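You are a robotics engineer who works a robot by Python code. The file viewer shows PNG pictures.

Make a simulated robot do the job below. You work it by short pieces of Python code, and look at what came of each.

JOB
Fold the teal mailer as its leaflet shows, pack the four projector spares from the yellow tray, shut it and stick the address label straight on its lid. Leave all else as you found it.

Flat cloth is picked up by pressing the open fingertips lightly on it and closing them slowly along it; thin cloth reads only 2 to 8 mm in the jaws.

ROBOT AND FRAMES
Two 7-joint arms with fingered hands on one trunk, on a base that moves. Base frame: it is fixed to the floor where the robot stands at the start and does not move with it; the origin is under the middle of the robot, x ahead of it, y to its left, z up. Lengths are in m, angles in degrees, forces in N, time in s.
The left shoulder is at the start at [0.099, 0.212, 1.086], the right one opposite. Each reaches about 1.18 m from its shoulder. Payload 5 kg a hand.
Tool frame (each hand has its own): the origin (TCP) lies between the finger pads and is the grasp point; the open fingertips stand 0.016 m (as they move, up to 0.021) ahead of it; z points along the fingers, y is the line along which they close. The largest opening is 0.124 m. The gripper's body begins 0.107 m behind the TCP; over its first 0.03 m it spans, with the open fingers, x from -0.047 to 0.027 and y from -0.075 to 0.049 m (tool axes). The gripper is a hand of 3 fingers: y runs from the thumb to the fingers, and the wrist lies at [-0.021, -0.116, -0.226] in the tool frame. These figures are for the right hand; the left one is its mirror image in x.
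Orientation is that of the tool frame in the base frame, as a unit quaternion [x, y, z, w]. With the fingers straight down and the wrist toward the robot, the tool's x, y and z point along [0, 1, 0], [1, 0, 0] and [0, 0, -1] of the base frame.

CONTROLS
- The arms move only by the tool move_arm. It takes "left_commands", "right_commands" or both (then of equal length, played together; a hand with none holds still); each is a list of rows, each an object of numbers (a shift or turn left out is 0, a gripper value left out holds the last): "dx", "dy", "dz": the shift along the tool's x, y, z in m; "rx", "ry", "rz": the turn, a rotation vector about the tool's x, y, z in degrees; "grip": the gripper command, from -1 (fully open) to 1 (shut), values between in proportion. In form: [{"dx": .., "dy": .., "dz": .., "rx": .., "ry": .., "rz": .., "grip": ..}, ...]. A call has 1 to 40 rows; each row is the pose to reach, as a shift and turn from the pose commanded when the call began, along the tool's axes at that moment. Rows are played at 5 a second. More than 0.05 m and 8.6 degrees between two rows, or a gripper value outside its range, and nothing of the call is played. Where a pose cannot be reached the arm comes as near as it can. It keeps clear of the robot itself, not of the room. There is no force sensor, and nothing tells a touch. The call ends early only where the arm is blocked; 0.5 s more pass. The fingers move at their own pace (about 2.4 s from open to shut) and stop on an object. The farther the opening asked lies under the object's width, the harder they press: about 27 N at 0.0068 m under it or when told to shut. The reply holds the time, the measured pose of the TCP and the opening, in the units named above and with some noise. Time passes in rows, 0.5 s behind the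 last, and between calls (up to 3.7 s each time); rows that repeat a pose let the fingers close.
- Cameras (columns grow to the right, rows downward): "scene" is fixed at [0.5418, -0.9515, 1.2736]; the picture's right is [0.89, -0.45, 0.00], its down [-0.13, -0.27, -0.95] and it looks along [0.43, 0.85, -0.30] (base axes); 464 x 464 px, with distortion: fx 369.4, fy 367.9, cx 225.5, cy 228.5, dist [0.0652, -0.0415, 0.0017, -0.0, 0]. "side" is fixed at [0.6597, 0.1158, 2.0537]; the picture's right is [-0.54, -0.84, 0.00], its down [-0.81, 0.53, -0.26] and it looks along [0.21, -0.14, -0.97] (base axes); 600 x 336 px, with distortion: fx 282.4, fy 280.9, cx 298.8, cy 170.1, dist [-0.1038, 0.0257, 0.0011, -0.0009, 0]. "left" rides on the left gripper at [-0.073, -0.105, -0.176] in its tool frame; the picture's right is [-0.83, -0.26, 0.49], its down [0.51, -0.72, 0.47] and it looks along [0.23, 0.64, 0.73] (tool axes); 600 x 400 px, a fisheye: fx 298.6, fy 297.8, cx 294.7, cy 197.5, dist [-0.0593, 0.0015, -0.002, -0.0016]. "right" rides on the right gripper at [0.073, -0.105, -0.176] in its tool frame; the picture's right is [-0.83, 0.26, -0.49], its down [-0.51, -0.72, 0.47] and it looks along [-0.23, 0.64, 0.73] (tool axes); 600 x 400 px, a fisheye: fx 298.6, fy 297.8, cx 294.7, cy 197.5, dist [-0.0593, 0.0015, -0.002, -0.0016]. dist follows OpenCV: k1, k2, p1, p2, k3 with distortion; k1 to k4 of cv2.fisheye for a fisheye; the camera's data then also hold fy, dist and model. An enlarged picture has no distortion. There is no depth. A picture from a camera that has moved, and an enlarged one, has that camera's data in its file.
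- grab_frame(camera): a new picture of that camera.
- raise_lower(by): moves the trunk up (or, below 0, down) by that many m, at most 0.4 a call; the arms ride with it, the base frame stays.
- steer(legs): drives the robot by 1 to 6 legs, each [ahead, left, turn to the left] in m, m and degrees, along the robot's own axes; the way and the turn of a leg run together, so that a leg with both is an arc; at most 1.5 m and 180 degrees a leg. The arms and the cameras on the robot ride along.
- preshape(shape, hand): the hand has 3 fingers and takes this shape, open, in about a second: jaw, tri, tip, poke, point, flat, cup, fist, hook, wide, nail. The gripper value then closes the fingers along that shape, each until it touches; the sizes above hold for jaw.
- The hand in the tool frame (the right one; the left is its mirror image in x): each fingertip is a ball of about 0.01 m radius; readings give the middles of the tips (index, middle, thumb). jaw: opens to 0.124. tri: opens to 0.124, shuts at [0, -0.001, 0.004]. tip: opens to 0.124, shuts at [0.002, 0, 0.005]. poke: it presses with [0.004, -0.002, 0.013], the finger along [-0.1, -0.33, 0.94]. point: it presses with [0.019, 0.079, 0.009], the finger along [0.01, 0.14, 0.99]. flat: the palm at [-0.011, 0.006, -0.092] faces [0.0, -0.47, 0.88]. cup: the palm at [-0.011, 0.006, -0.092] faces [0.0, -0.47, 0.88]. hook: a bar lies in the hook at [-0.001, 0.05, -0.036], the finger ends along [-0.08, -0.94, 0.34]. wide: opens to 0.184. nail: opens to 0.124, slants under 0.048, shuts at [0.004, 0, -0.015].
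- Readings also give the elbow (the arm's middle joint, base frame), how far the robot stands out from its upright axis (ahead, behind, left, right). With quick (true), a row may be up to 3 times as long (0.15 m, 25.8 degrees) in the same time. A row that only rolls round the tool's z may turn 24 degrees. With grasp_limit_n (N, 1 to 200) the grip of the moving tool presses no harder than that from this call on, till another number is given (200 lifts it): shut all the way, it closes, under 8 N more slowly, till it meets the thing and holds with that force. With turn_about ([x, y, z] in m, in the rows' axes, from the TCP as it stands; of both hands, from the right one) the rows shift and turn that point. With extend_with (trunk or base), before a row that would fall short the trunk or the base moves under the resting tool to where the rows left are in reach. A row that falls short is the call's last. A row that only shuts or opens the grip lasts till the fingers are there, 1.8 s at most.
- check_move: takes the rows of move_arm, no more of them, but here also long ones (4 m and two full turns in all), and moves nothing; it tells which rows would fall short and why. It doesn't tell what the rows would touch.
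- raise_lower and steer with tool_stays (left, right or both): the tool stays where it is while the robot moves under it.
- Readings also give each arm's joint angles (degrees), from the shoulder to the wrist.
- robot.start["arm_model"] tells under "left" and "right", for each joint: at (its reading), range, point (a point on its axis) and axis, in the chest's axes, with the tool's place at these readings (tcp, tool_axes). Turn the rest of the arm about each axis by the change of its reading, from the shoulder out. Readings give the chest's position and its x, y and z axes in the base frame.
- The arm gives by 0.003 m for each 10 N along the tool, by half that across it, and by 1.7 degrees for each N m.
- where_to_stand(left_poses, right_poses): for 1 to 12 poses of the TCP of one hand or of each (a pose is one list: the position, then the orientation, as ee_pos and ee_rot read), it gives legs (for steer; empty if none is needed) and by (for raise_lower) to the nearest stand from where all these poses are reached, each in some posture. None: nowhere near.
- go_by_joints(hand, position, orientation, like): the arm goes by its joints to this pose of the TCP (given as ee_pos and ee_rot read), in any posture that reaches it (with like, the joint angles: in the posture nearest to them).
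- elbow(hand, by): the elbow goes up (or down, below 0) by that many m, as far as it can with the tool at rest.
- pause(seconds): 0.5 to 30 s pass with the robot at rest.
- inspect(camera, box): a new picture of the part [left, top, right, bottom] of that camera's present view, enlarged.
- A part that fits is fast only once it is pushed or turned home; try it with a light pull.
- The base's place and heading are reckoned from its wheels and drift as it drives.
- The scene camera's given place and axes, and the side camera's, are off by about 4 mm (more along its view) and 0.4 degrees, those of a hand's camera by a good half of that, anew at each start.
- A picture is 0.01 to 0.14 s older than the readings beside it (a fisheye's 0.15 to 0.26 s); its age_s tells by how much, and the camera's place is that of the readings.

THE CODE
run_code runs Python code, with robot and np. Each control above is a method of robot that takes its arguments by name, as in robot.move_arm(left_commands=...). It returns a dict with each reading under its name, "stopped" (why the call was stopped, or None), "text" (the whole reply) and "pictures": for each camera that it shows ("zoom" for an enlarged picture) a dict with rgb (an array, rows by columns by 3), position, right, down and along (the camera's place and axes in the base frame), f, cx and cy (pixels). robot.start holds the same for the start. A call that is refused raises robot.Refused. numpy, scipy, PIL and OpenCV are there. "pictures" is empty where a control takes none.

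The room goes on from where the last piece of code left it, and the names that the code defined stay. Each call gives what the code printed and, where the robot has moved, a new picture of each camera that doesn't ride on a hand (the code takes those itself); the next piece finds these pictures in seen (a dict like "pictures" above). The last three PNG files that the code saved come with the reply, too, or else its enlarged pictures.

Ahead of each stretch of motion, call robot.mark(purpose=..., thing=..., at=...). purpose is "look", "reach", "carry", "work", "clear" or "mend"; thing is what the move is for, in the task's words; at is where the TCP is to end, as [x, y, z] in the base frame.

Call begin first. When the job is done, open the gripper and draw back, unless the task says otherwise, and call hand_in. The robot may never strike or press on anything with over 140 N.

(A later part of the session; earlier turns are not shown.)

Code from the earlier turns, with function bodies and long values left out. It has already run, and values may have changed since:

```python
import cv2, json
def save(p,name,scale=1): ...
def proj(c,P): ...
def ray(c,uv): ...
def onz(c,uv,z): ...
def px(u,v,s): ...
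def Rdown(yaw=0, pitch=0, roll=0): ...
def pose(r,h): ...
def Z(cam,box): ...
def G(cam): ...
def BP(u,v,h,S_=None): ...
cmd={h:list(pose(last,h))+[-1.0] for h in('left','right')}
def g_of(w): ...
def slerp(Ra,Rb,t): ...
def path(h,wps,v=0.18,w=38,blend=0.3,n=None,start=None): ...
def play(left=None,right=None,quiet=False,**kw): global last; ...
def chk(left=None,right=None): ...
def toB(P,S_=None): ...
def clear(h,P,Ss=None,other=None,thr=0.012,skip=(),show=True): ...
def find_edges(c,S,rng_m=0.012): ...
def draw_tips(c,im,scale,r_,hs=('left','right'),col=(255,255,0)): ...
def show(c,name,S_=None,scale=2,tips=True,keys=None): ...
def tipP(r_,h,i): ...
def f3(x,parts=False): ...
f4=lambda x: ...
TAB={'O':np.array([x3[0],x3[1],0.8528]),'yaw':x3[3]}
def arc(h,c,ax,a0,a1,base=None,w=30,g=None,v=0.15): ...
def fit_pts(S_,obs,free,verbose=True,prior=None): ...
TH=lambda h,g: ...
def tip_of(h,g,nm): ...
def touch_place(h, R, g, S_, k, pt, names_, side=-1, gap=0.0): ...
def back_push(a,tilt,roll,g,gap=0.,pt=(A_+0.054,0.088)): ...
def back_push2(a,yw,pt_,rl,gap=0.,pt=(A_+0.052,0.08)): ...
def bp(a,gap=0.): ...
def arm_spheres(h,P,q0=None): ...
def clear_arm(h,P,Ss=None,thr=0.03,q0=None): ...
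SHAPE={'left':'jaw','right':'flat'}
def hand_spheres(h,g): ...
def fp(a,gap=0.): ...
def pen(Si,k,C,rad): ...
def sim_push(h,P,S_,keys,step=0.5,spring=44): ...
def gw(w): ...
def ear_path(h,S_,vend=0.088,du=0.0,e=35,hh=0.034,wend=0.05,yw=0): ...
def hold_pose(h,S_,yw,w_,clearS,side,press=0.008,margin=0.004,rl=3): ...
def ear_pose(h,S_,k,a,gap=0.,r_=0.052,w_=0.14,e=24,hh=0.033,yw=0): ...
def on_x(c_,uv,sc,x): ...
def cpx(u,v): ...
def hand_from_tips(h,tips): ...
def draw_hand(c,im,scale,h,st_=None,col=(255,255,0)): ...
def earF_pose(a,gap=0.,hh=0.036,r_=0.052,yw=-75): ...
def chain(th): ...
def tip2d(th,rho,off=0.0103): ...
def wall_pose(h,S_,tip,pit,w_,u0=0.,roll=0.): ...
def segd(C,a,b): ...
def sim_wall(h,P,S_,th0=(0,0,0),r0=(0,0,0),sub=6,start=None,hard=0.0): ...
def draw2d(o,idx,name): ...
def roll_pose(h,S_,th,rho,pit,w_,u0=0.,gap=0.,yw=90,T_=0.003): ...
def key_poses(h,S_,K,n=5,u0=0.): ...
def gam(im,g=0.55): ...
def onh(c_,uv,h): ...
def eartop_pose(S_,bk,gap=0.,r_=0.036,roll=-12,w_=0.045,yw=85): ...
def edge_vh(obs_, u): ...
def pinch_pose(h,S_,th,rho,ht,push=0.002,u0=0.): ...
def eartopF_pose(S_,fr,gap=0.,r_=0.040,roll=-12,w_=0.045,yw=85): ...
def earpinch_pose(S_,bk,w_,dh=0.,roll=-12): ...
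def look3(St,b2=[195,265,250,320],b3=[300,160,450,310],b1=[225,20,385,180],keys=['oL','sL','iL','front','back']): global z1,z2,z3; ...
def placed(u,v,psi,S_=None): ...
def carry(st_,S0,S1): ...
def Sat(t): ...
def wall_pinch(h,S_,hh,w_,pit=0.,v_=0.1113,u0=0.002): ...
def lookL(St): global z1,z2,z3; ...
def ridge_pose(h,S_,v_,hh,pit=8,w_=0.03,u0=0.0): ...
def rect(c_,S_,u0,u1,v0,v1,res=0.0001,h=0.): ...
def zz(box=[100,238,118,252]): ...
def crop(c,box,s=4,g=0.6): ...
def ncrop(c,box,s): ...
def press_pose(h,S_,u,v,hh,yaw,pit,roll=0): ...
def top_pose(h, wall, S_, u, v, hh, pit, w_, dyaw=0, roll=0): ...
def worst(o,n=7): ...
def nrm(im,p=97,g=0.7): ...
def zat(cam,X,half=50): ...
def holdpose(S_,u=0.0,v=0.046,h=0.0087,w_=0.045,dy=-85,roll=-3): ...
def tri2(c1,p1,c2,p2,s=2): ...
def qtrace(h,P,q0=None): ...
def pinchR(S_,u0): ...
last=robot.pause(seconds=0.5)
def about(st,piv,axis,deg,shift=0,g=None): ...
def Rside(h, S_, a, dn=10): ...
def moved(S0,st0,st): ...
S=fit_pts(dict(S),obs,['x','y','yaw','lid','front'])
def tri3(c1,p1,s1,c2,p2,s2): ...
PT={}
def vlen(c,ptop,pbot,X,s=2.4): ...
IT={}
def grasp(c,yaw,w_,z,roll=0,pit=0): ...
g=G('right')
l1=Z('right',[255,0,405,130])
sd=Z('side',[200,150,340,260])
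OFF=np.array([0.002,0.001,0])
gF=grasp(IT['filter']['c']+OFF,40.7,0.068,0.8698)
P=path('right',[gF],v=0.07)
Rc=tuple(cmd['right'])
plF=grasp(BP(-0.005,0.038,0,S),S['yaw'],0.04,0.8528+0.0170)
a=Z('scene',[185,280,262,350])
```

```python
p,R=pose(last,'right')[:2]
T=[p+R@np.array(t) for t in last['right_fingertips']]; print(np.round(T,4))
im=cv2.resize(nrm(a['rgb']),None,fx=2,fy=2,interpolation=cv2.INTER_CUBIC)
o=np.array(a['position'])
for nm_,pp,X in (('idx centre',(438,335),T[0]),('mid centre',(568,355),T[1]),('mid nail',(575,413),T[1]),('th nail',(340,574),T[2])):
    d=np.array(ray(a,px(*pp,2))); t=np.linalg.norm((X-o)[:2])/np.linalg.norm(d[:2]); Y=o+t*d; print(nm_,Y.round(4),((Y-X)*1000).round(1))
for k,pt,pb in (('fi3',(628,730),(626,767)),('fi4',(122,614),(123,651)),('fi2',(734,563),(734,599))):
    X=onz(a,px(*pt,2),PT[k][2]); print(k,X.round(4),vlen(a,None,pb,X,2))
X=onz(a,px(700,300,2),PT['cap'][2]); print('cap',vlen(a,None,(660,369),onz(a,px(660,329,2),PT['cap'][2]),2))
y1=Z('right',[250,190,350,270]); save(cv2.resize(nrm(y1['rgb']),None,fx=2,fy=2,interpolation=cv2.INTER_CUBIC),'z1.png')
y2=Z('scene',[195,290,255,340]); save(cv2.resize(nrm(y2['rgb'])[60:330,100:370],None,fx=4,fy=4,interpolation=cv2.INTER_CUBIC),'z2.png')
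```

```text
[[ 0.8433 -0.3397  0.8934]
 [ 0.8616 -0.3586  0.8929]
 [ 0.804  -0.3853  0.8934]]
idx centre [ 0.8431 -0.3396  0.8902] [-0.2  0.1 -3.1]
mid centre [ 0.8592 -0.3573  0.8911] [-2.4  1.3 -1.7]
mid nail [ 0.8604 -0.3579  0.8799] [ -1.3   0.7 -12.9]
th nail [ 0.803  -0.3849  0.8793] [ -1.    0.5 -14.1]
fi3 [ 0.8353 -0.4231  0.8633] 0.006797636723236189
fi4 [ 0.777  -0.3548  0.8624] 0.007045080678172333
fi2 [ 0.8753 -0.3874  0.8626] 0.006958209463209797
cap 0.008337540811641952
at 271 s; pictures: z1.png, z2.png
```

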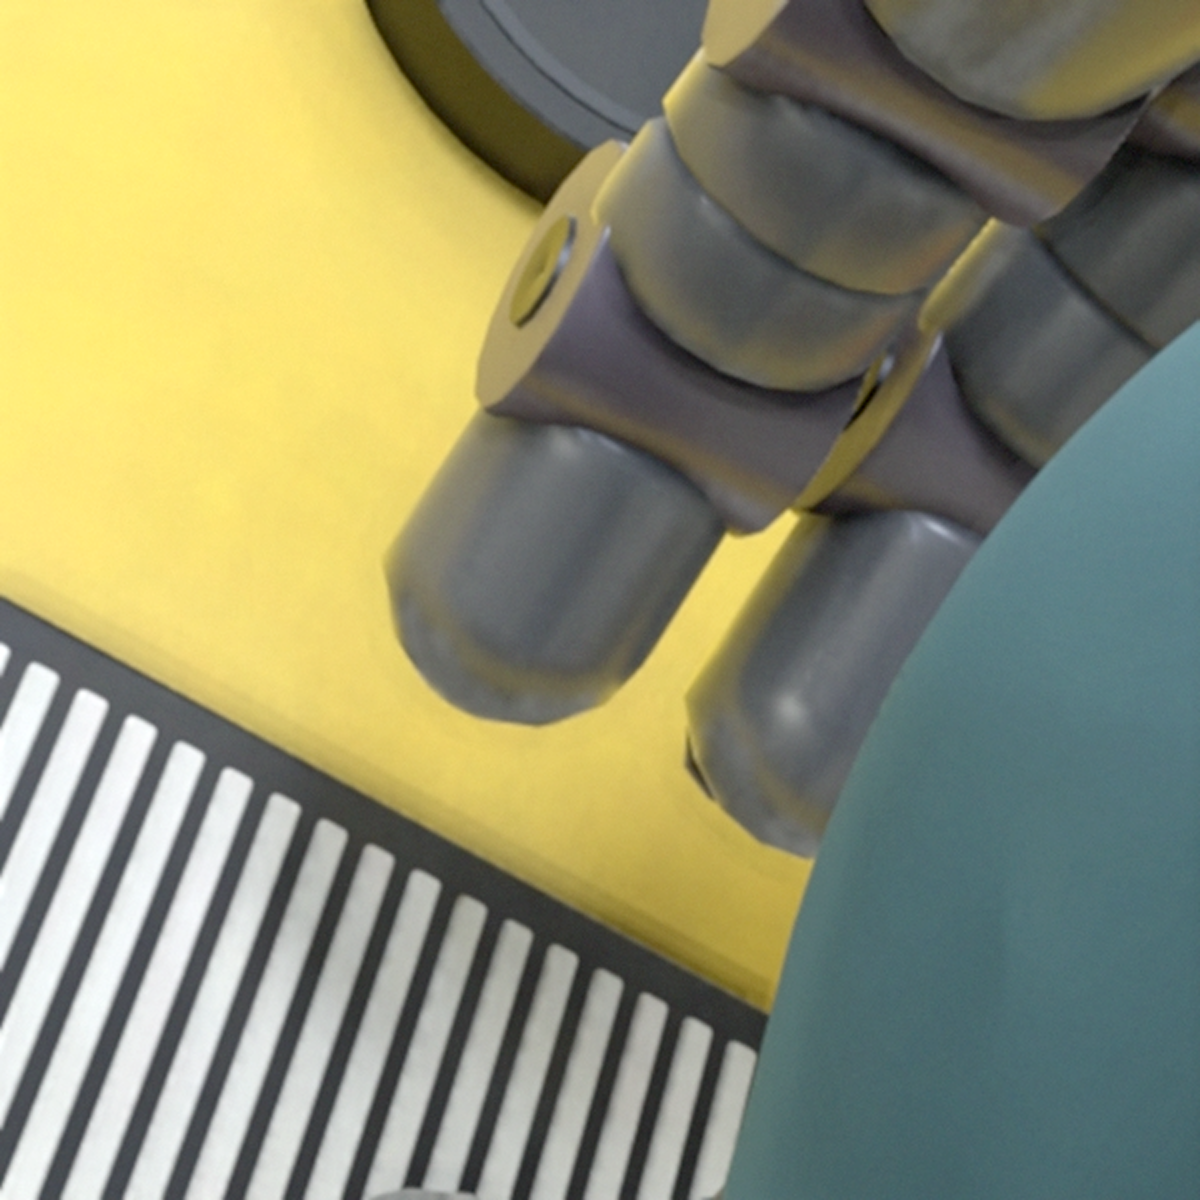

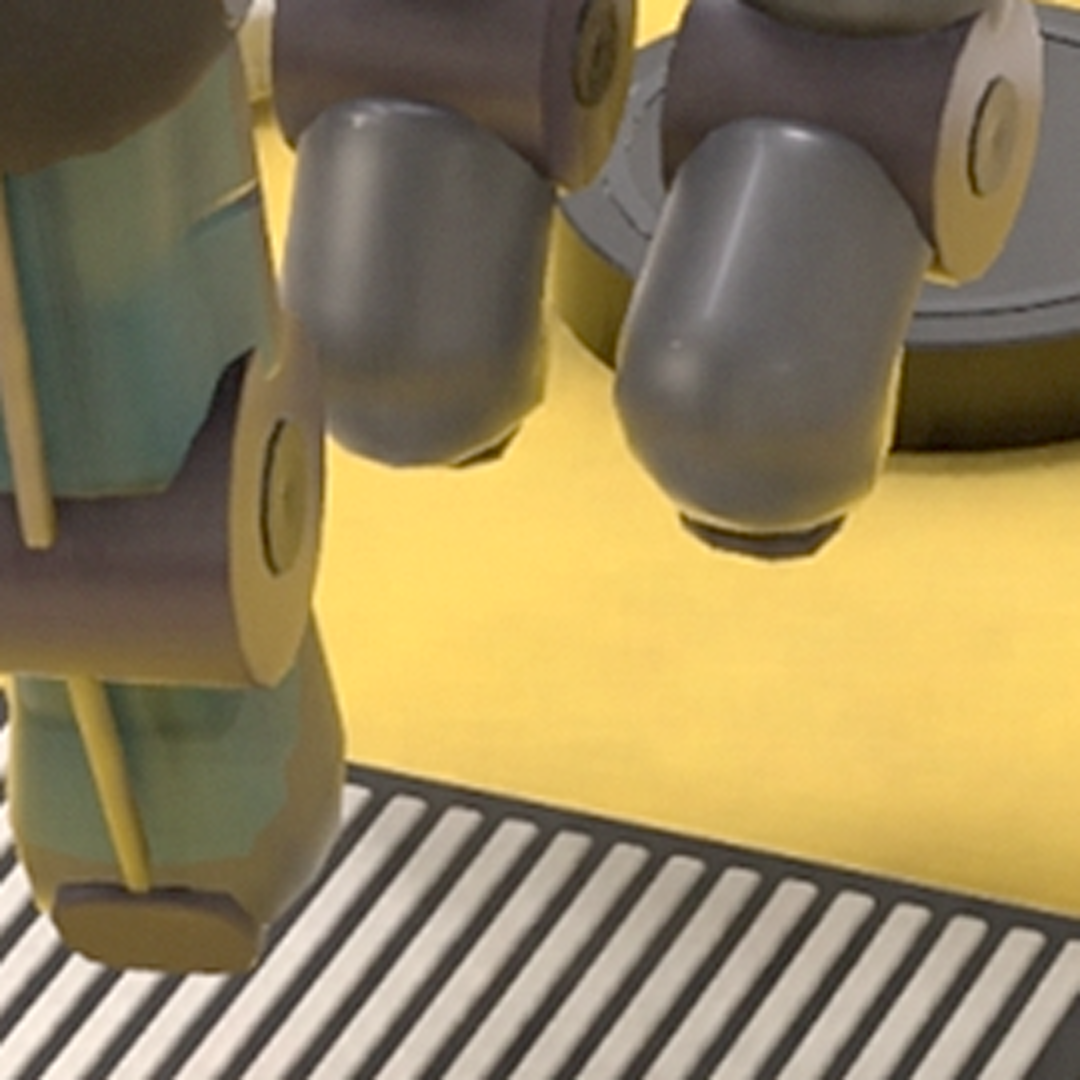

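```python
robot.mark(purpose='mend',thing='air filter in the yellow tray',at=[float(x) for x in gF[0]+np.array([0,0,-0.004])])
gF2=(gF[0]+np.array([0,0,-0.0048]),gF[1],gw(0.064))
P=[(gF[0]+np.array([0,0,0.026]),gF[1],gw(0.056)),(gF[0]+np.array([0,0,0.02]),gF[1],gw(0.066)),(gF[0]+np.array([0,0,0.011]),gF[1],gw(0.066)),(gF[0]+np.array([0,0,0.002]),gF[1],gw(0.066)),(gF2[0],gF[1],gw(0.066))]
play(right=P)
a=Z('scene',[185,290,262,350]); save(cv2.resize(nrm(a['rgb']),None,fx=2,fy=2,interpolation=cv2.INTER_CUBIC),'a.png')
```

```text
t 273.1 rows 5
right pos [ 0.8283 -0.3667  0.8709] err mm [1.2 0.8 5.9] deg [ 0.2 -0.1  0. ] w 0.0647 q [110.7, 76.3, -110.9, 77.5, 130.1, -42.9, -61.7] 
   tips [[0.0092, 0.0428, 0.005], [-0.0165, 0.043, 0.0054], [0.0001, -0.0432, 0.0037]]
at 273 s; pictures: scene, side, a.png
```

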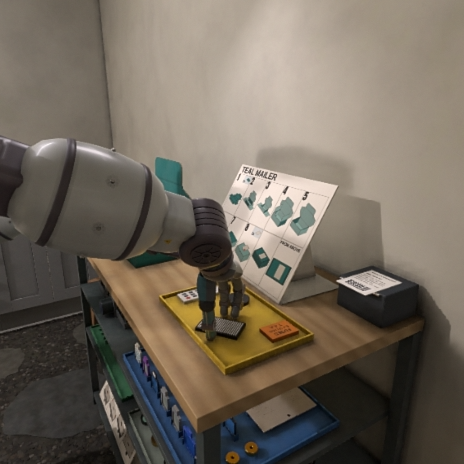

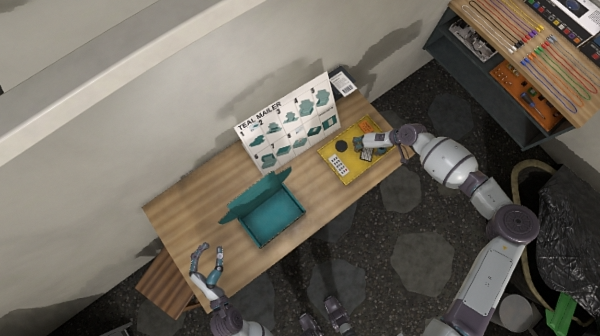

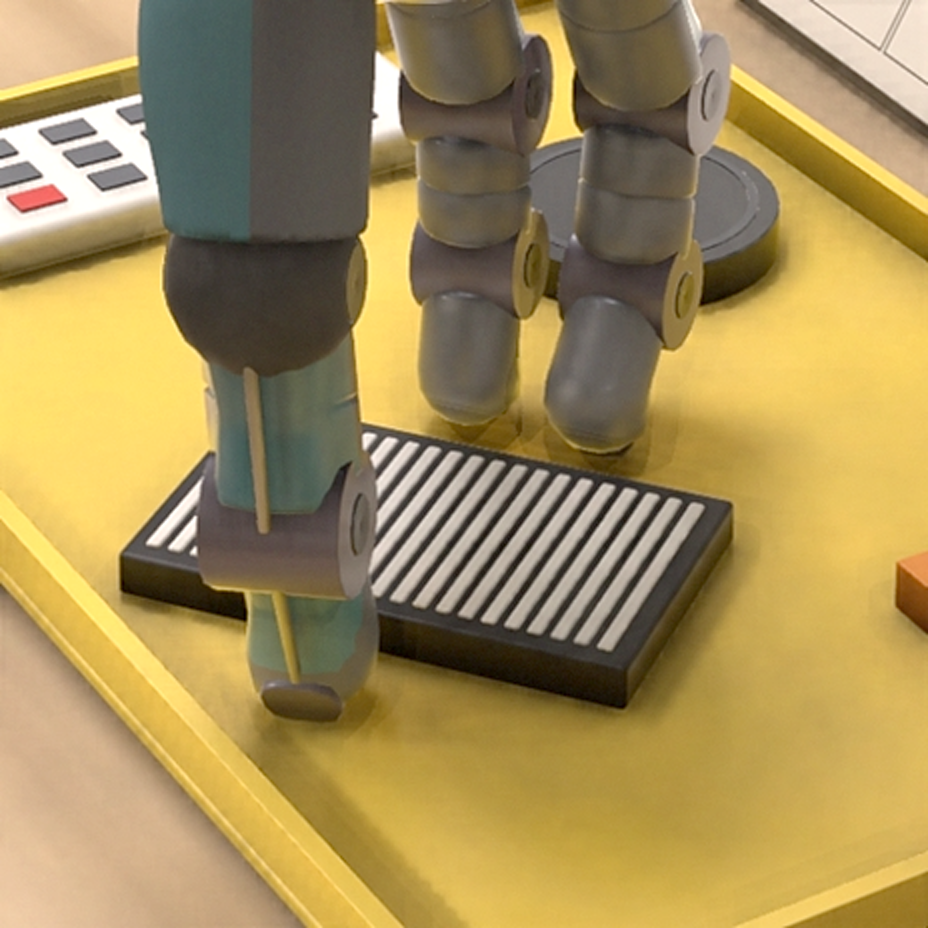

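```python
Rg=Rdown(40.7,0.8,0); pg=np.array([gF[0][0],gF[0][1],0.8690])
play(right=[(pg,Rg,gw(0.066)),(pg,Rg,1.0)],grasp_limit_n=5)
```

```text
t 273.9 rows 2
right pos [ 0.8255 -0.3684  0.8698] err mm [-1.6 -0.9  0.8] deg [-0.2  0.6  0. ] w 0.0547 q [110.6, 76.7, -110.7, 77.6, 130.2, -43.2, -61.8] 
   tips [[0.008, 0.035, 0.0046], [-0.0171, 0.0343, 0.0049], [-0.0012, -0.04, 0.0039]]
at 274 s; pictures: scene, side
```

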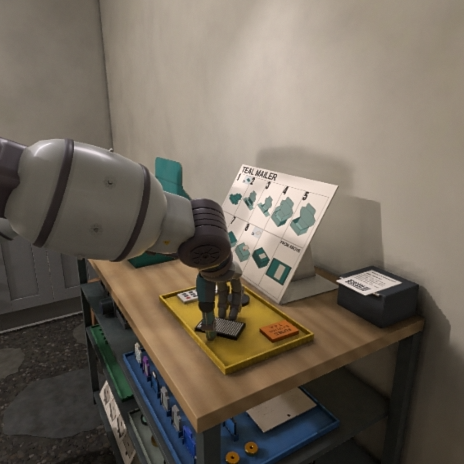

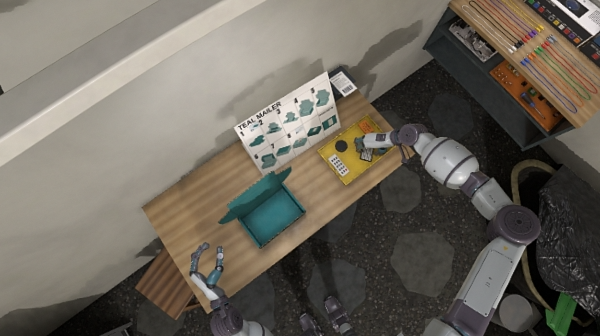

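```python
a=Z('scene',[185,290,262,350]); save(cv2.resize(nrm(a['rgb']),None,fx=2,fy=2,interpolation=cv2.INTER_CUBIC),'a.png')
y1=Z('right',[230,200,350,330]); save(cv2.resize(nrm(y1['rgb']),None,fx=2,fy=2,interpolation=cv2.INTER_CUBIC),'z1.png')
```

```text
at 274 s; pictures: a.png, z1.png
```

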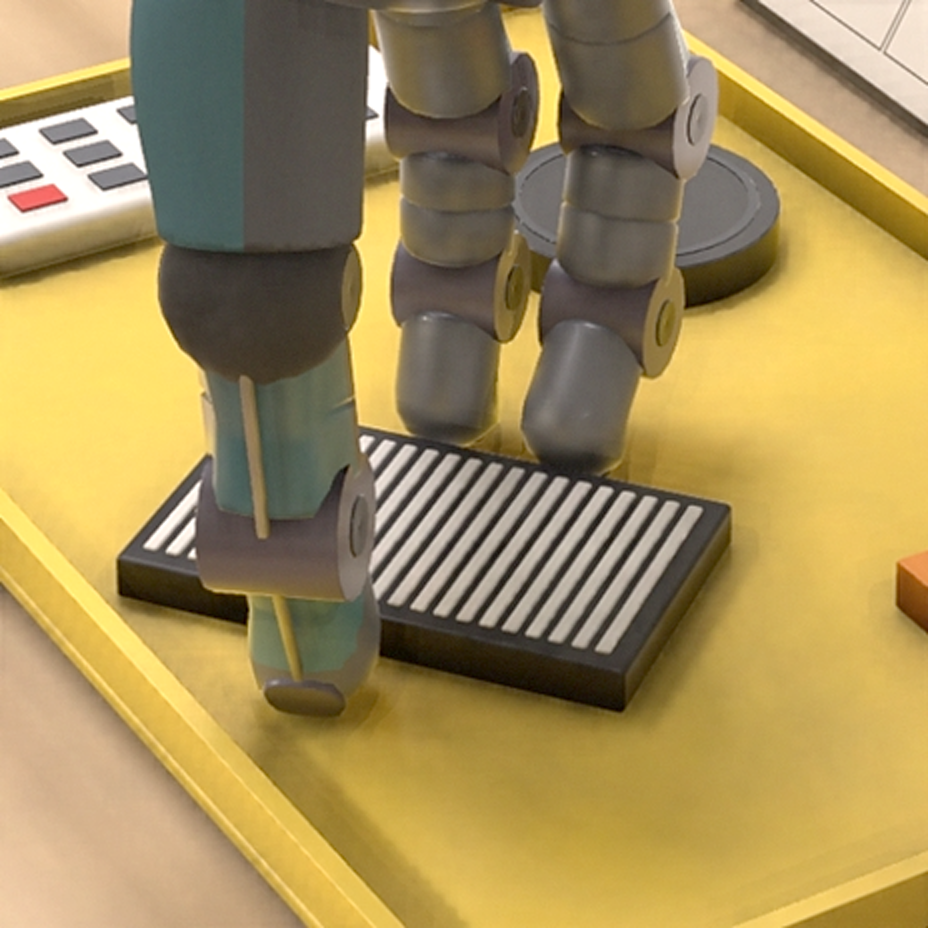

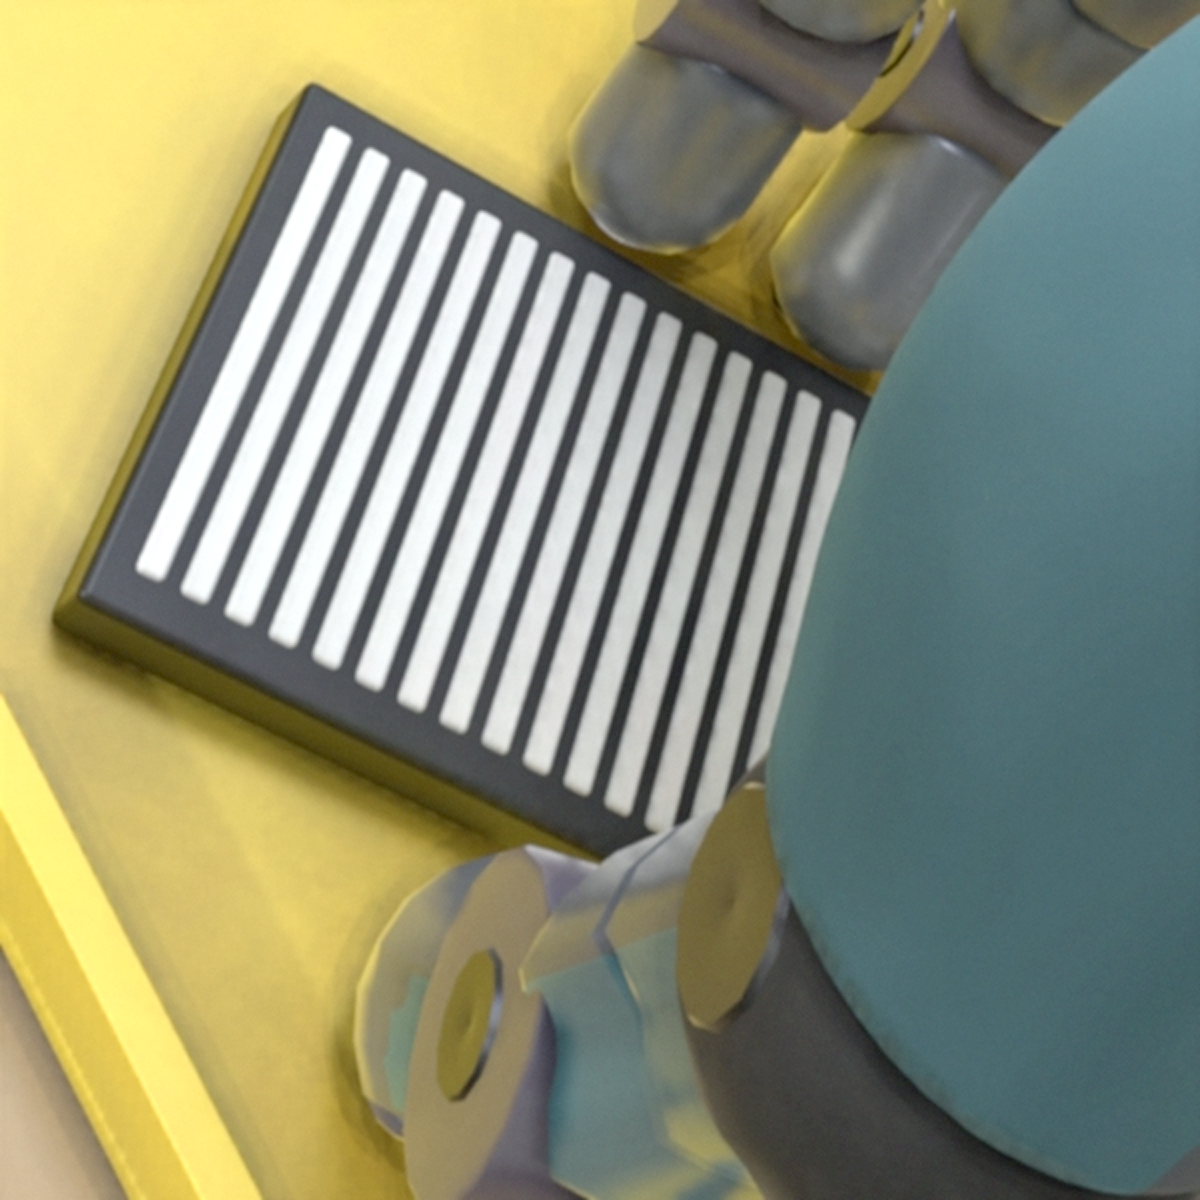

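```python
Rg=Rdown(40.7,0.3,0); pg2=pg+Rg[:,1]*0.0025+np.array([0,0,0.0008])
play(right=[(pg2,Rg,1.0)]*3)
y1=Z('right',[230,200,350,330]); save(cv2.resize(nrm(y1['rgb']),None,fx=2,fy=2,interpolation=cv2.INTER_CUBIC),'z1.png')
```

```text
t 274.9 rows 3
right pos [ 0.8292 -0.3661  0.8712] err mm [ 0.2 -0.2  1.4] deg [0.2 0.2 0. ] w 0.047 q [110.7, 76.3, -110.6, 77.5, 130.0, -43.1, -61.4] 
   tips [[0.009, 0.0302, 0.0045], [-0.0163, 0.031, 0.0048], [-0.0001, -0.0373, 0.0029]]
at 275 s; pictures: scene, side, z1.png
```

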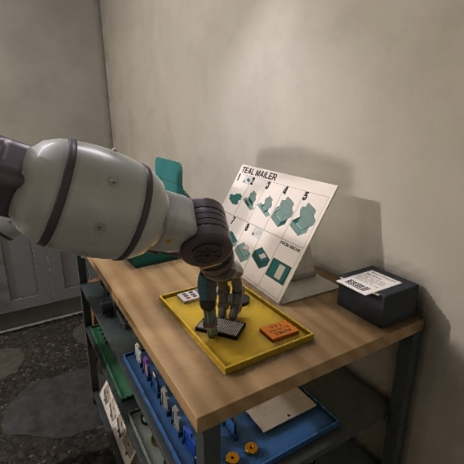

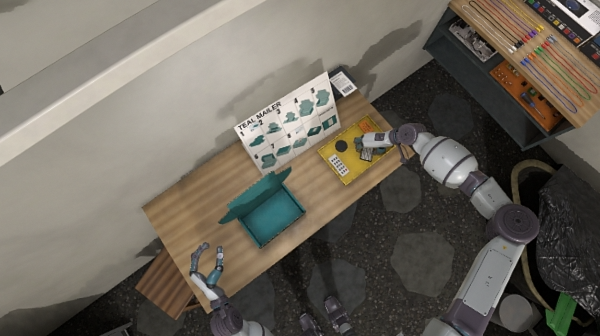

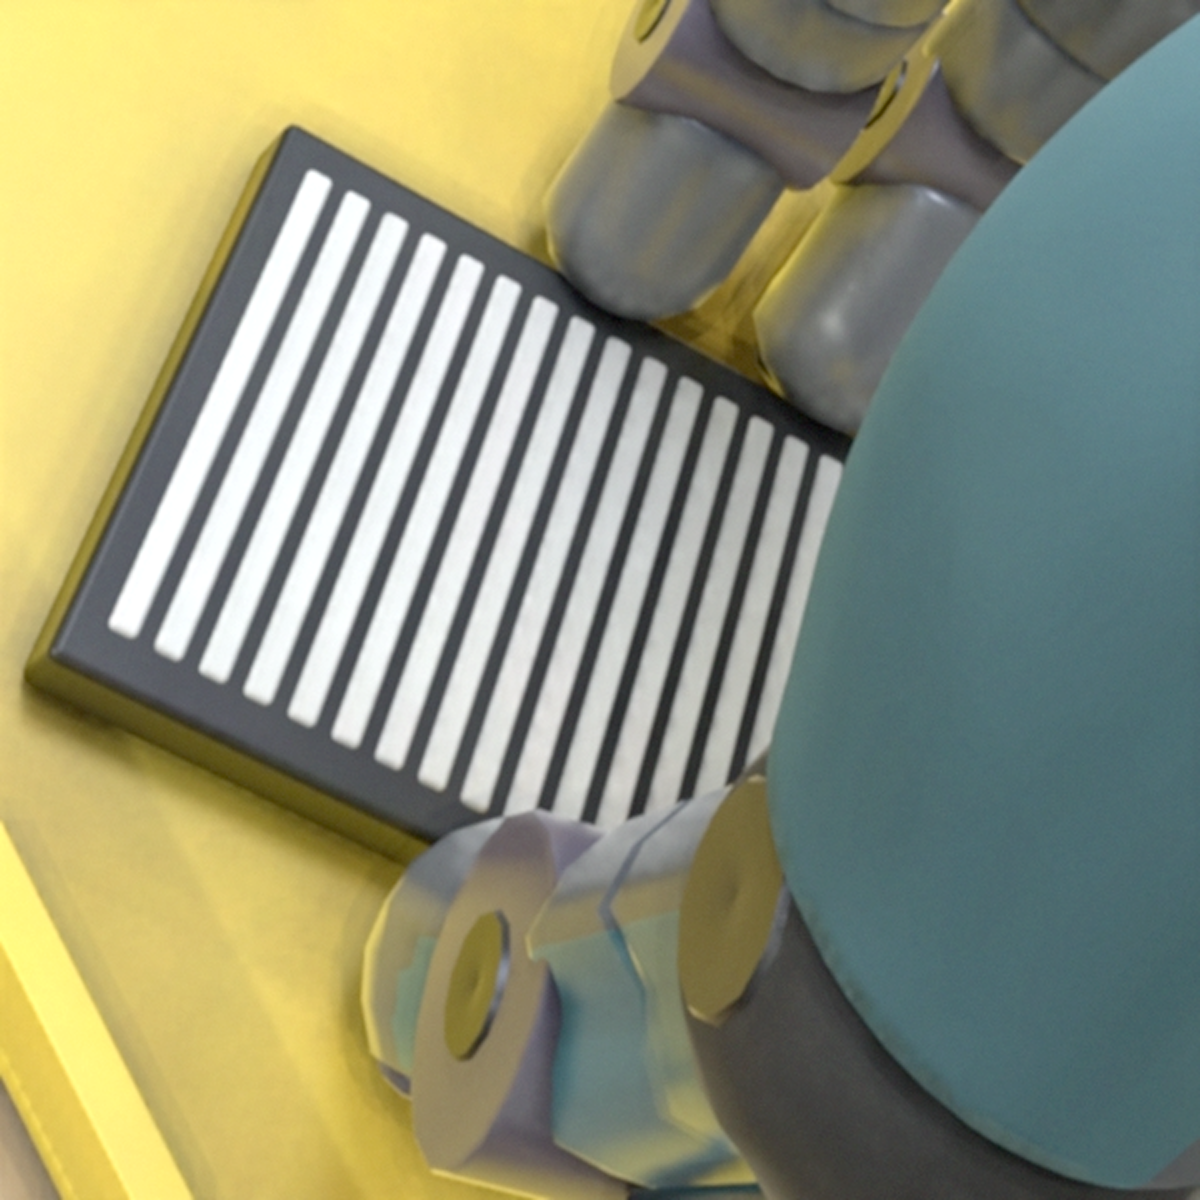

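```python
play(right=[(pg2+np.array([0,0,d]),Rg,1.0) for d in (0.003,0.008,0.014)])
a=Z('scene',[185,290,262,350]); save(cv2.resize(nrm(a['rgb']),None,fx=2,fy=2,interpolation=cv2.INTER_CUBIC),'a.png')
```

```text
t 276.0 rows 3
right pos [ 0.8302 -0.365   0.8845] err mm [1.2 0.9 0.7] deg [0.3 0.1 0. ] w 0.0334 q [111.7, 76.9, -110.0, 78.4, 128.5, -44.2, -59.9] 
   tips [[0.0078, 0.0248, 0.0048], [-0.0162, 0.0266, 0.0057], [0.0004, -0.0305, 0.0043]]
at 276 s; pictures: scene, side, a.png
```

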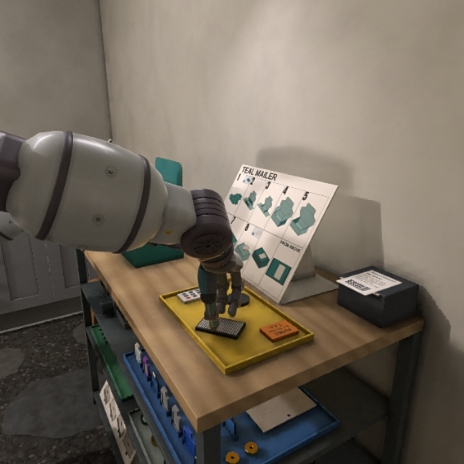

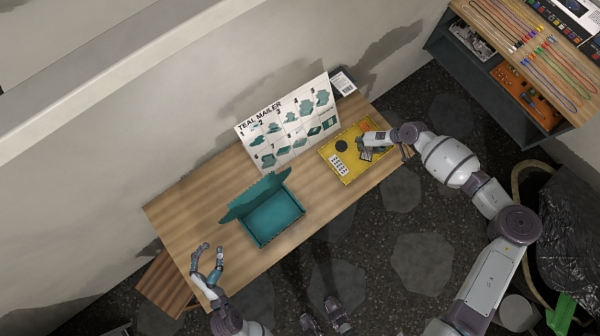

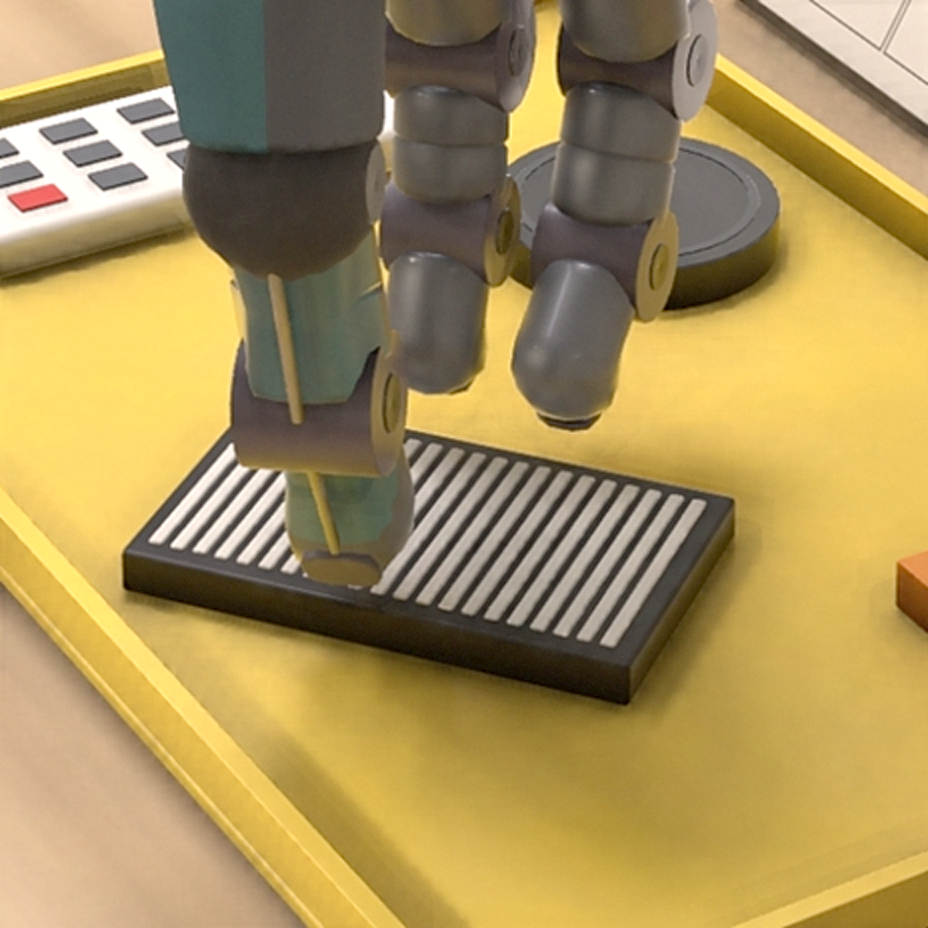

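```python
hv=pg2+np.array([0,0,0.028])
play(right=[(hv,Rdown(40.7,0,0),gw(0.06))],grasp_limit_n=5)
last=robot.preshape(shape='nail',hand='right'); SHAPE['right']='jaw'; cmd['right']=[cmd['right'][0],cmd['right'][1],-1.0]
print(last['right_fingertips'],last['right_width'],last['right_ee_pos'])
play(right=[(hv,Rdown(40.7,0,0),g_of(0.062))])
print(last['right_shape'])
```

```text
t 277.5 rows 1
right pos [ 0.8284 -0.3666  0.9009] err mm [-0.6 -0.7  3.1] deg [-0.1  0.3  0. ] w 0.0259 q [112.9, 77.5, -109.5, 79.2, 126.3, -45.6, -57.7] 
   tips [[0.0078, 0.0247, 0.005], [-0.0159, 0.0254, 0.0048], [-0.0001, -0.025, 0.0046]]
[[0.0006, 0.0679, 0.0041], [-0.0135, -0.0045, -0.0529], [0.0004, -0.0719, 0.0016]] 0.1146 [0.8292, -0.3662, 0.8979]
t 280.6 rows 1
right pos [ 0.8292 -0.3662  0.8979] err mm [ 0.2 -0.3  0.1] deg [-0.1  0.3  0. ] w 0.0629 q [112.9, 77.5, -109.5, 79.2, 126.4, -45.5, -57.8] 
   tips [[0.0011, 0.0402, -0.0023], [-0.0129, -0.0039, -0.0568], [0.0005, -0.0409, -0.0036]]
nail
at 281 s; pictures: scene, side
```

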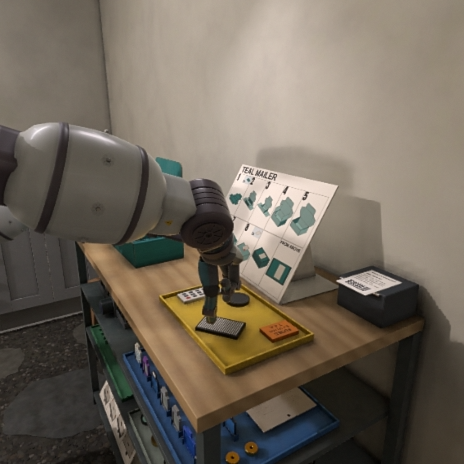

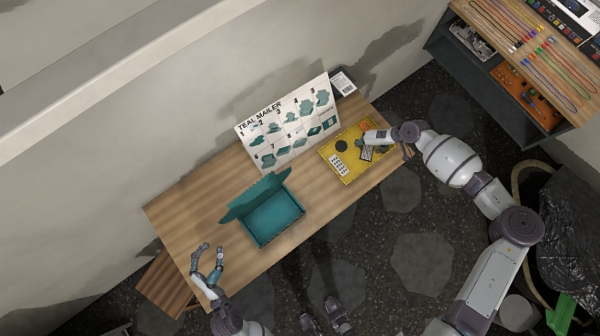

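```python
a=Z('scene',[180,265,262,345]); save(cv2.resize(nrm(a['rgb']),None,fx=2,fy=2,interpolation=cv2.INTER_CUBIC),'a.png')
g=G('right'); show(g,'g.png',None,2)
y1=Z('left',[0,0,600,400]); save(y1['rgb'],'l.png') if False else None
```

```text
at 281 s; pictures: a.png, g.png
```

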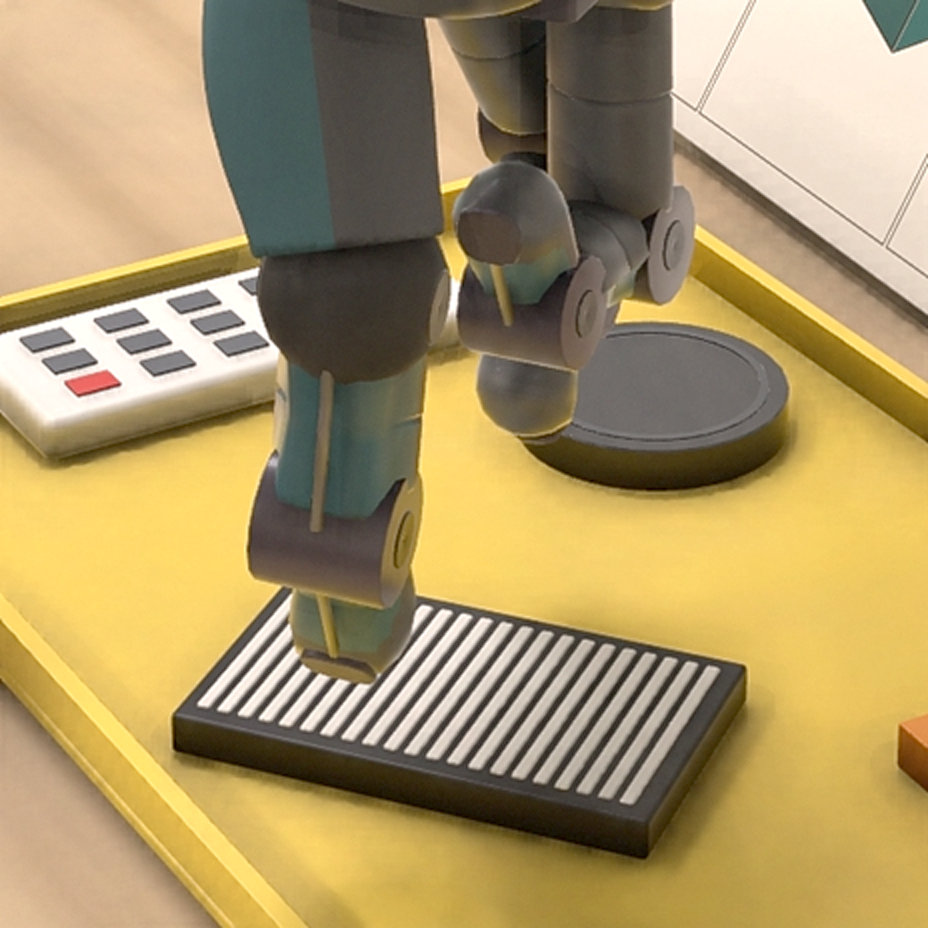

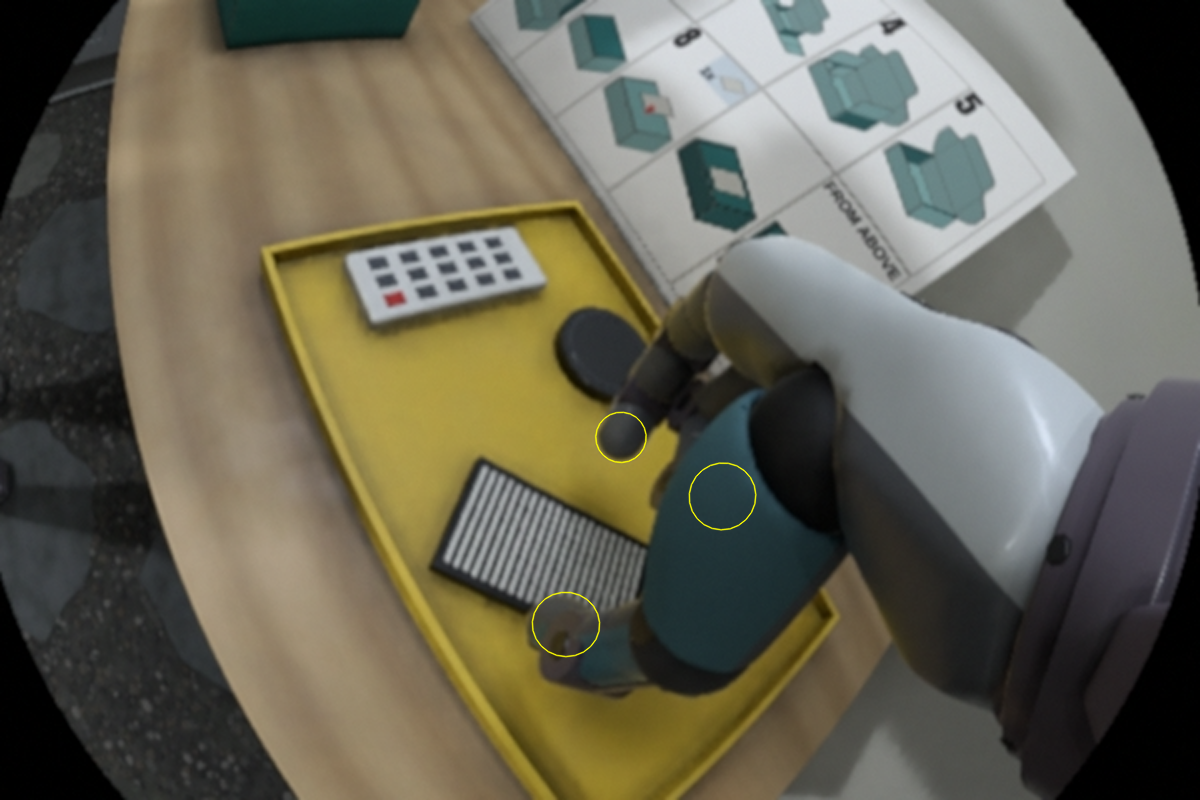

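```python
p,R=pose(last,'left')[:2]
uv=np.array(proj(G('side'),p)).ravel(); print(uv)
b=Z('side',[int(uv[0])-28,int(uv[1])-22,int(uv[0])+28,int(uv[1])+34])
uv2=np.array(proj(b,p)).ravel(); x0,y0=int(uv2[0])-90,int(uv2[1])-70
save(cv2.resize(nrm(b['rgb'])[y0:y0+170,x0:x0+180],None,fx=6,fy=6,interpolation=cv2.INTER_CUBIC),'b.png')
pr,Rr=pose(last,'right')[:2]
y1=zat('left',pr,25); save(cv2.resize(nrm(y1['rgb']),None,fx=2,fy=2,interpolation=cv2.INTER_CUBIC),'z1.png')
y2=Z('right',[245,185,345,345]); save(cv2.resize(nrm(y2['rgb']),None,fx=2,fy=2,interpolation=cv2.INTER_CUBIC),'z2.png')
```

```text
[211.4968 248.3412]
Traceback (most recent call last):
  File "code223", line 7, in <module>
    y1=zat('left',pr,25); save(cv2.resize(nrm(y1['rgb']),None,fx=2,fy=2,interpolation=cv2.INTER_CUBIC),'z1.png')
  File "code174", line 2, in zat
    g=G(cam); uv=np.array(proj(g,np.array(X))).ravel(); return Z(cam,[int(uv[0]-half),int(uv[1]-half),int(uv[0]+half),int(uv[1]+half)])
                                                               ~^^^^^^^^^^^^^^^^^^^^^^^^^^^^^^^^^^^^^^^^^^^^^^^^^^^^^^^^^^^^^^^^^^^^^^^
  File "code20", line 5, in Z
    def Z(cam,box): return fix(zoom(cam,box),cam)
                               ~~~~^^^^^^^^^
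  File "code2", line 3, in zoom
    r=robot.inspect(camera=cam,box=[int(b) for b in box]); z=r['pictures']['zoom']
Refused: 461 is not a number from 0 to 400
at 281 s; pictures: b.png
```

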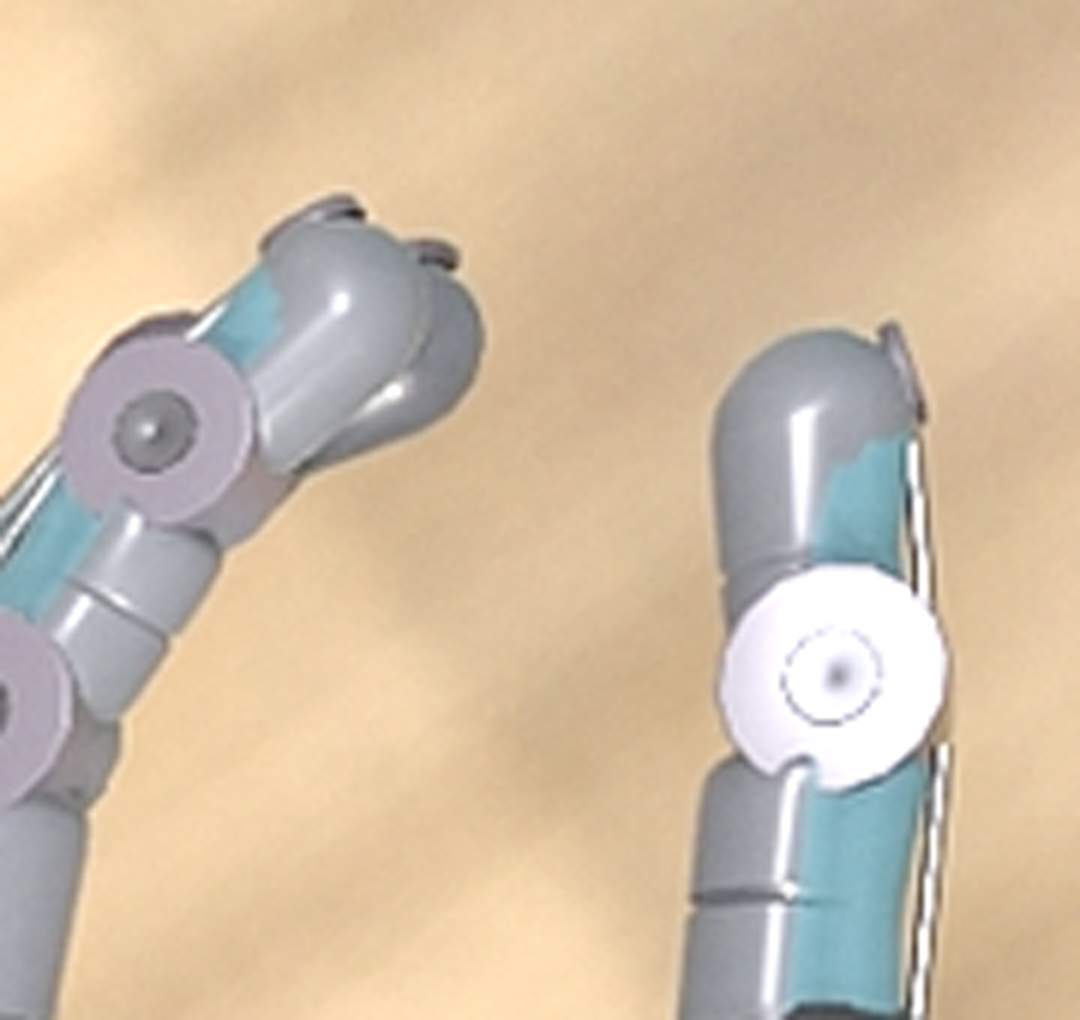

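```python
def Rlean(yaw,rho,pit=0.0):
    R=Rdown(yaw,0,0); R=R@cv2.Rodrigues(np.array([0,np.radians(-rho),0.]))[0]
    ax=np.cross(R[:,1],[0,0,1.]); ax/=np.linalg.norm(ax)
    return cv2.Rodrigues(ax*np.radians(pit))[0]@R
R_=Rlean(40.7,58,0); print(R_.round(3))
def tipgrasp(c,yaw,rho,zc,w_,pit=-0.6):
    R=Rlean(yaw,rho,pit); return (np.array([c[0],c[1],zc])-R@np.array([0.001,0,0.004]),R,g_of(w_))
cF=IT['filter']['c']+OFF+np.array([0.0005,0.0005,0])
gT=tipgrasp(cF,40.7,58,0.8638,0.062); print(gT[1][:,1].round(3))
for nm_,v_ in (('camera',[0.073,-0.105,-0.176]),('wrist',[-0.021,-0.116,-0.226]),('body',[0.027,-0.075,-0.107]),('body2',[0.027,0.049,-0.107])):
    X=gT[0]+gT[1]@np.array(v_); print(nm_,X.round(3),toB(X,TAB).round(3))
preT=(gT[0]+np.array([0,0,0.025]),gT[1],gT[2])
P=path('right',[preT,gT],v=0.1,w=36); Q,E=qtrace('right',P); print(Q[::3].round(0),E.max()); clear_arm('right',P,S); chk(right=P)
print(worst(clear('right',[gT],None,thr=0.02,show=False),14))
```

```text
[[-0.346  0.758  0.553]
 [ 0.402  0.652 -0.643]
 [-0.848  0.    -0.53 ]]
[ 0.758  0.652 -0.01 ]
camera [ 0.625 -0.292  0.899] [-0.209 -0.566  0.046]
wrist [ 0.622 -0.304  1.006] [-0.212 -0.578  0.153]
body [ 0.702 -0.335  0.901] [-0.135 -0.614  0.049]
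body2 [ 0.796 -0.255  0.9  ] [-0.036 -0.539  0.047]
[[ 113.   79. -110.   82.  123.  -42.  -57.]
 [ 115.   84. -113.   96.   87.  -26.  -36.]
 [ 106.   86. -110.  106.   23.  -23.   12.]
 [  98.   84. -109.  107.  -16.  -31.   40.]] 2.2188739696137185e-05
right arm: 
every row is in reach
right fingertips at the last pose, as now bent (base frame): [[0.855, -0.338, 0.867], [0.797, -0.337, 0.908], [0.794, -0.391, 0.868]]
tray/idxT -21@0, tray/idx3 -17@0, tray/idx2 -15@0, tray/thT -13@0, tray/th3 -7@0, table/idxT -3@0, tray/th2 -2@0, tray/midT -1@0, table/idx3 1@0, tray/idx1 1@0, table/idx2 3@0, tray/mid3 4@0, table/thT 5@0, tray/mid2 7@0
at 281 s; pictures: scene, side
```

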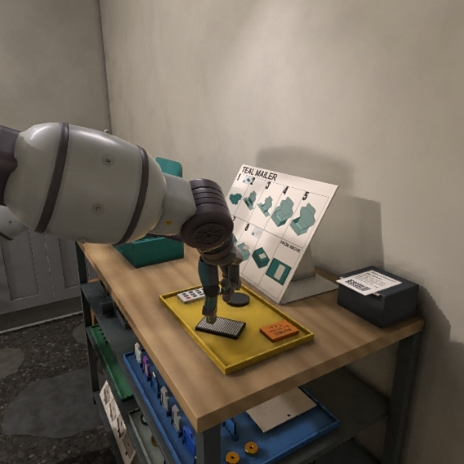

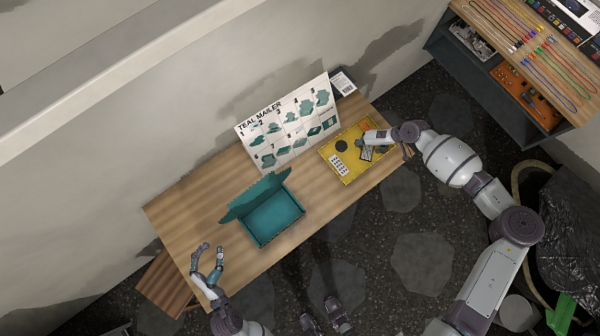

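```python
last=robot.preshape(shape='tip',hand='right'); cmd['right']=[cmd['right'][0],cmd['right'][1],-1.0]
print(last['right_fingertips'],last['right_width'])
gT=tipgrasp(cF,40.7,54,0.8638,0.061)
robot.mark(purpose='mend',thing='air filter in the yellow tray',at=[float(x) for x in gT[0]])
preT=(gT[0]+np.array([0,0,0.014]),gT[1],gT[2])
P=path('right',[(cmd['right'][0]*0.5+preT[0]*0.5+np.array([0,0,0.004]),slerp(cmd['right'][1],gT[1],0.7),g_of(0.061)),preT],v=0.1,w=36)
play(right=P,grasp_limit_n=12)
p,R=pose(last,'right')[:2]; print([(p+R@np.array(t)).round(4) for t in last['right_fingertips']])
a=Z('scene',[170,275,252,355]); save(cv2.resize(nrm(a['rgb']),None,fx=2,fy=2,interpolation=cv2.INTER_CUBIC),'a.png')
y1=Z('right',[235,190,375,340]); save(cv2.resize(nrm(y1['rgb']),None,fx=2,fy=2,interpolation=cv2.INTER_CUBIC),'z1.png')
```

```text
[[0.0018, 0.0684, 0.004], [-0.0129, -0.0039, -0.0568], [0.0001, -0.069, 0.0028]] 0.1157
t 284.1 rows 10
right pos [ 0.8274 -0.3672  0.8814] err mm [ 0.2 -0.7  0.4] deg [ 0.  -0.2 -0.3] w 0.0589 q [100.4, 85.4, -108.4, 107.5, -5.5, -27.9, 32.8] 
   tips [[0.0, 0.0384, 0.0058], [-0.0131, -0.0046, -0.0571], [0.0, -0.0413, 0.0044]]
[array([ 0.8597, -0.3459,  0.8777]), array([ 0.7992, -0.3406,  0.9255]), array([ 0.7982, -0.3967,  0.8792])]
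at 284 s; pictures: scene, side, a.png, z1.png
```

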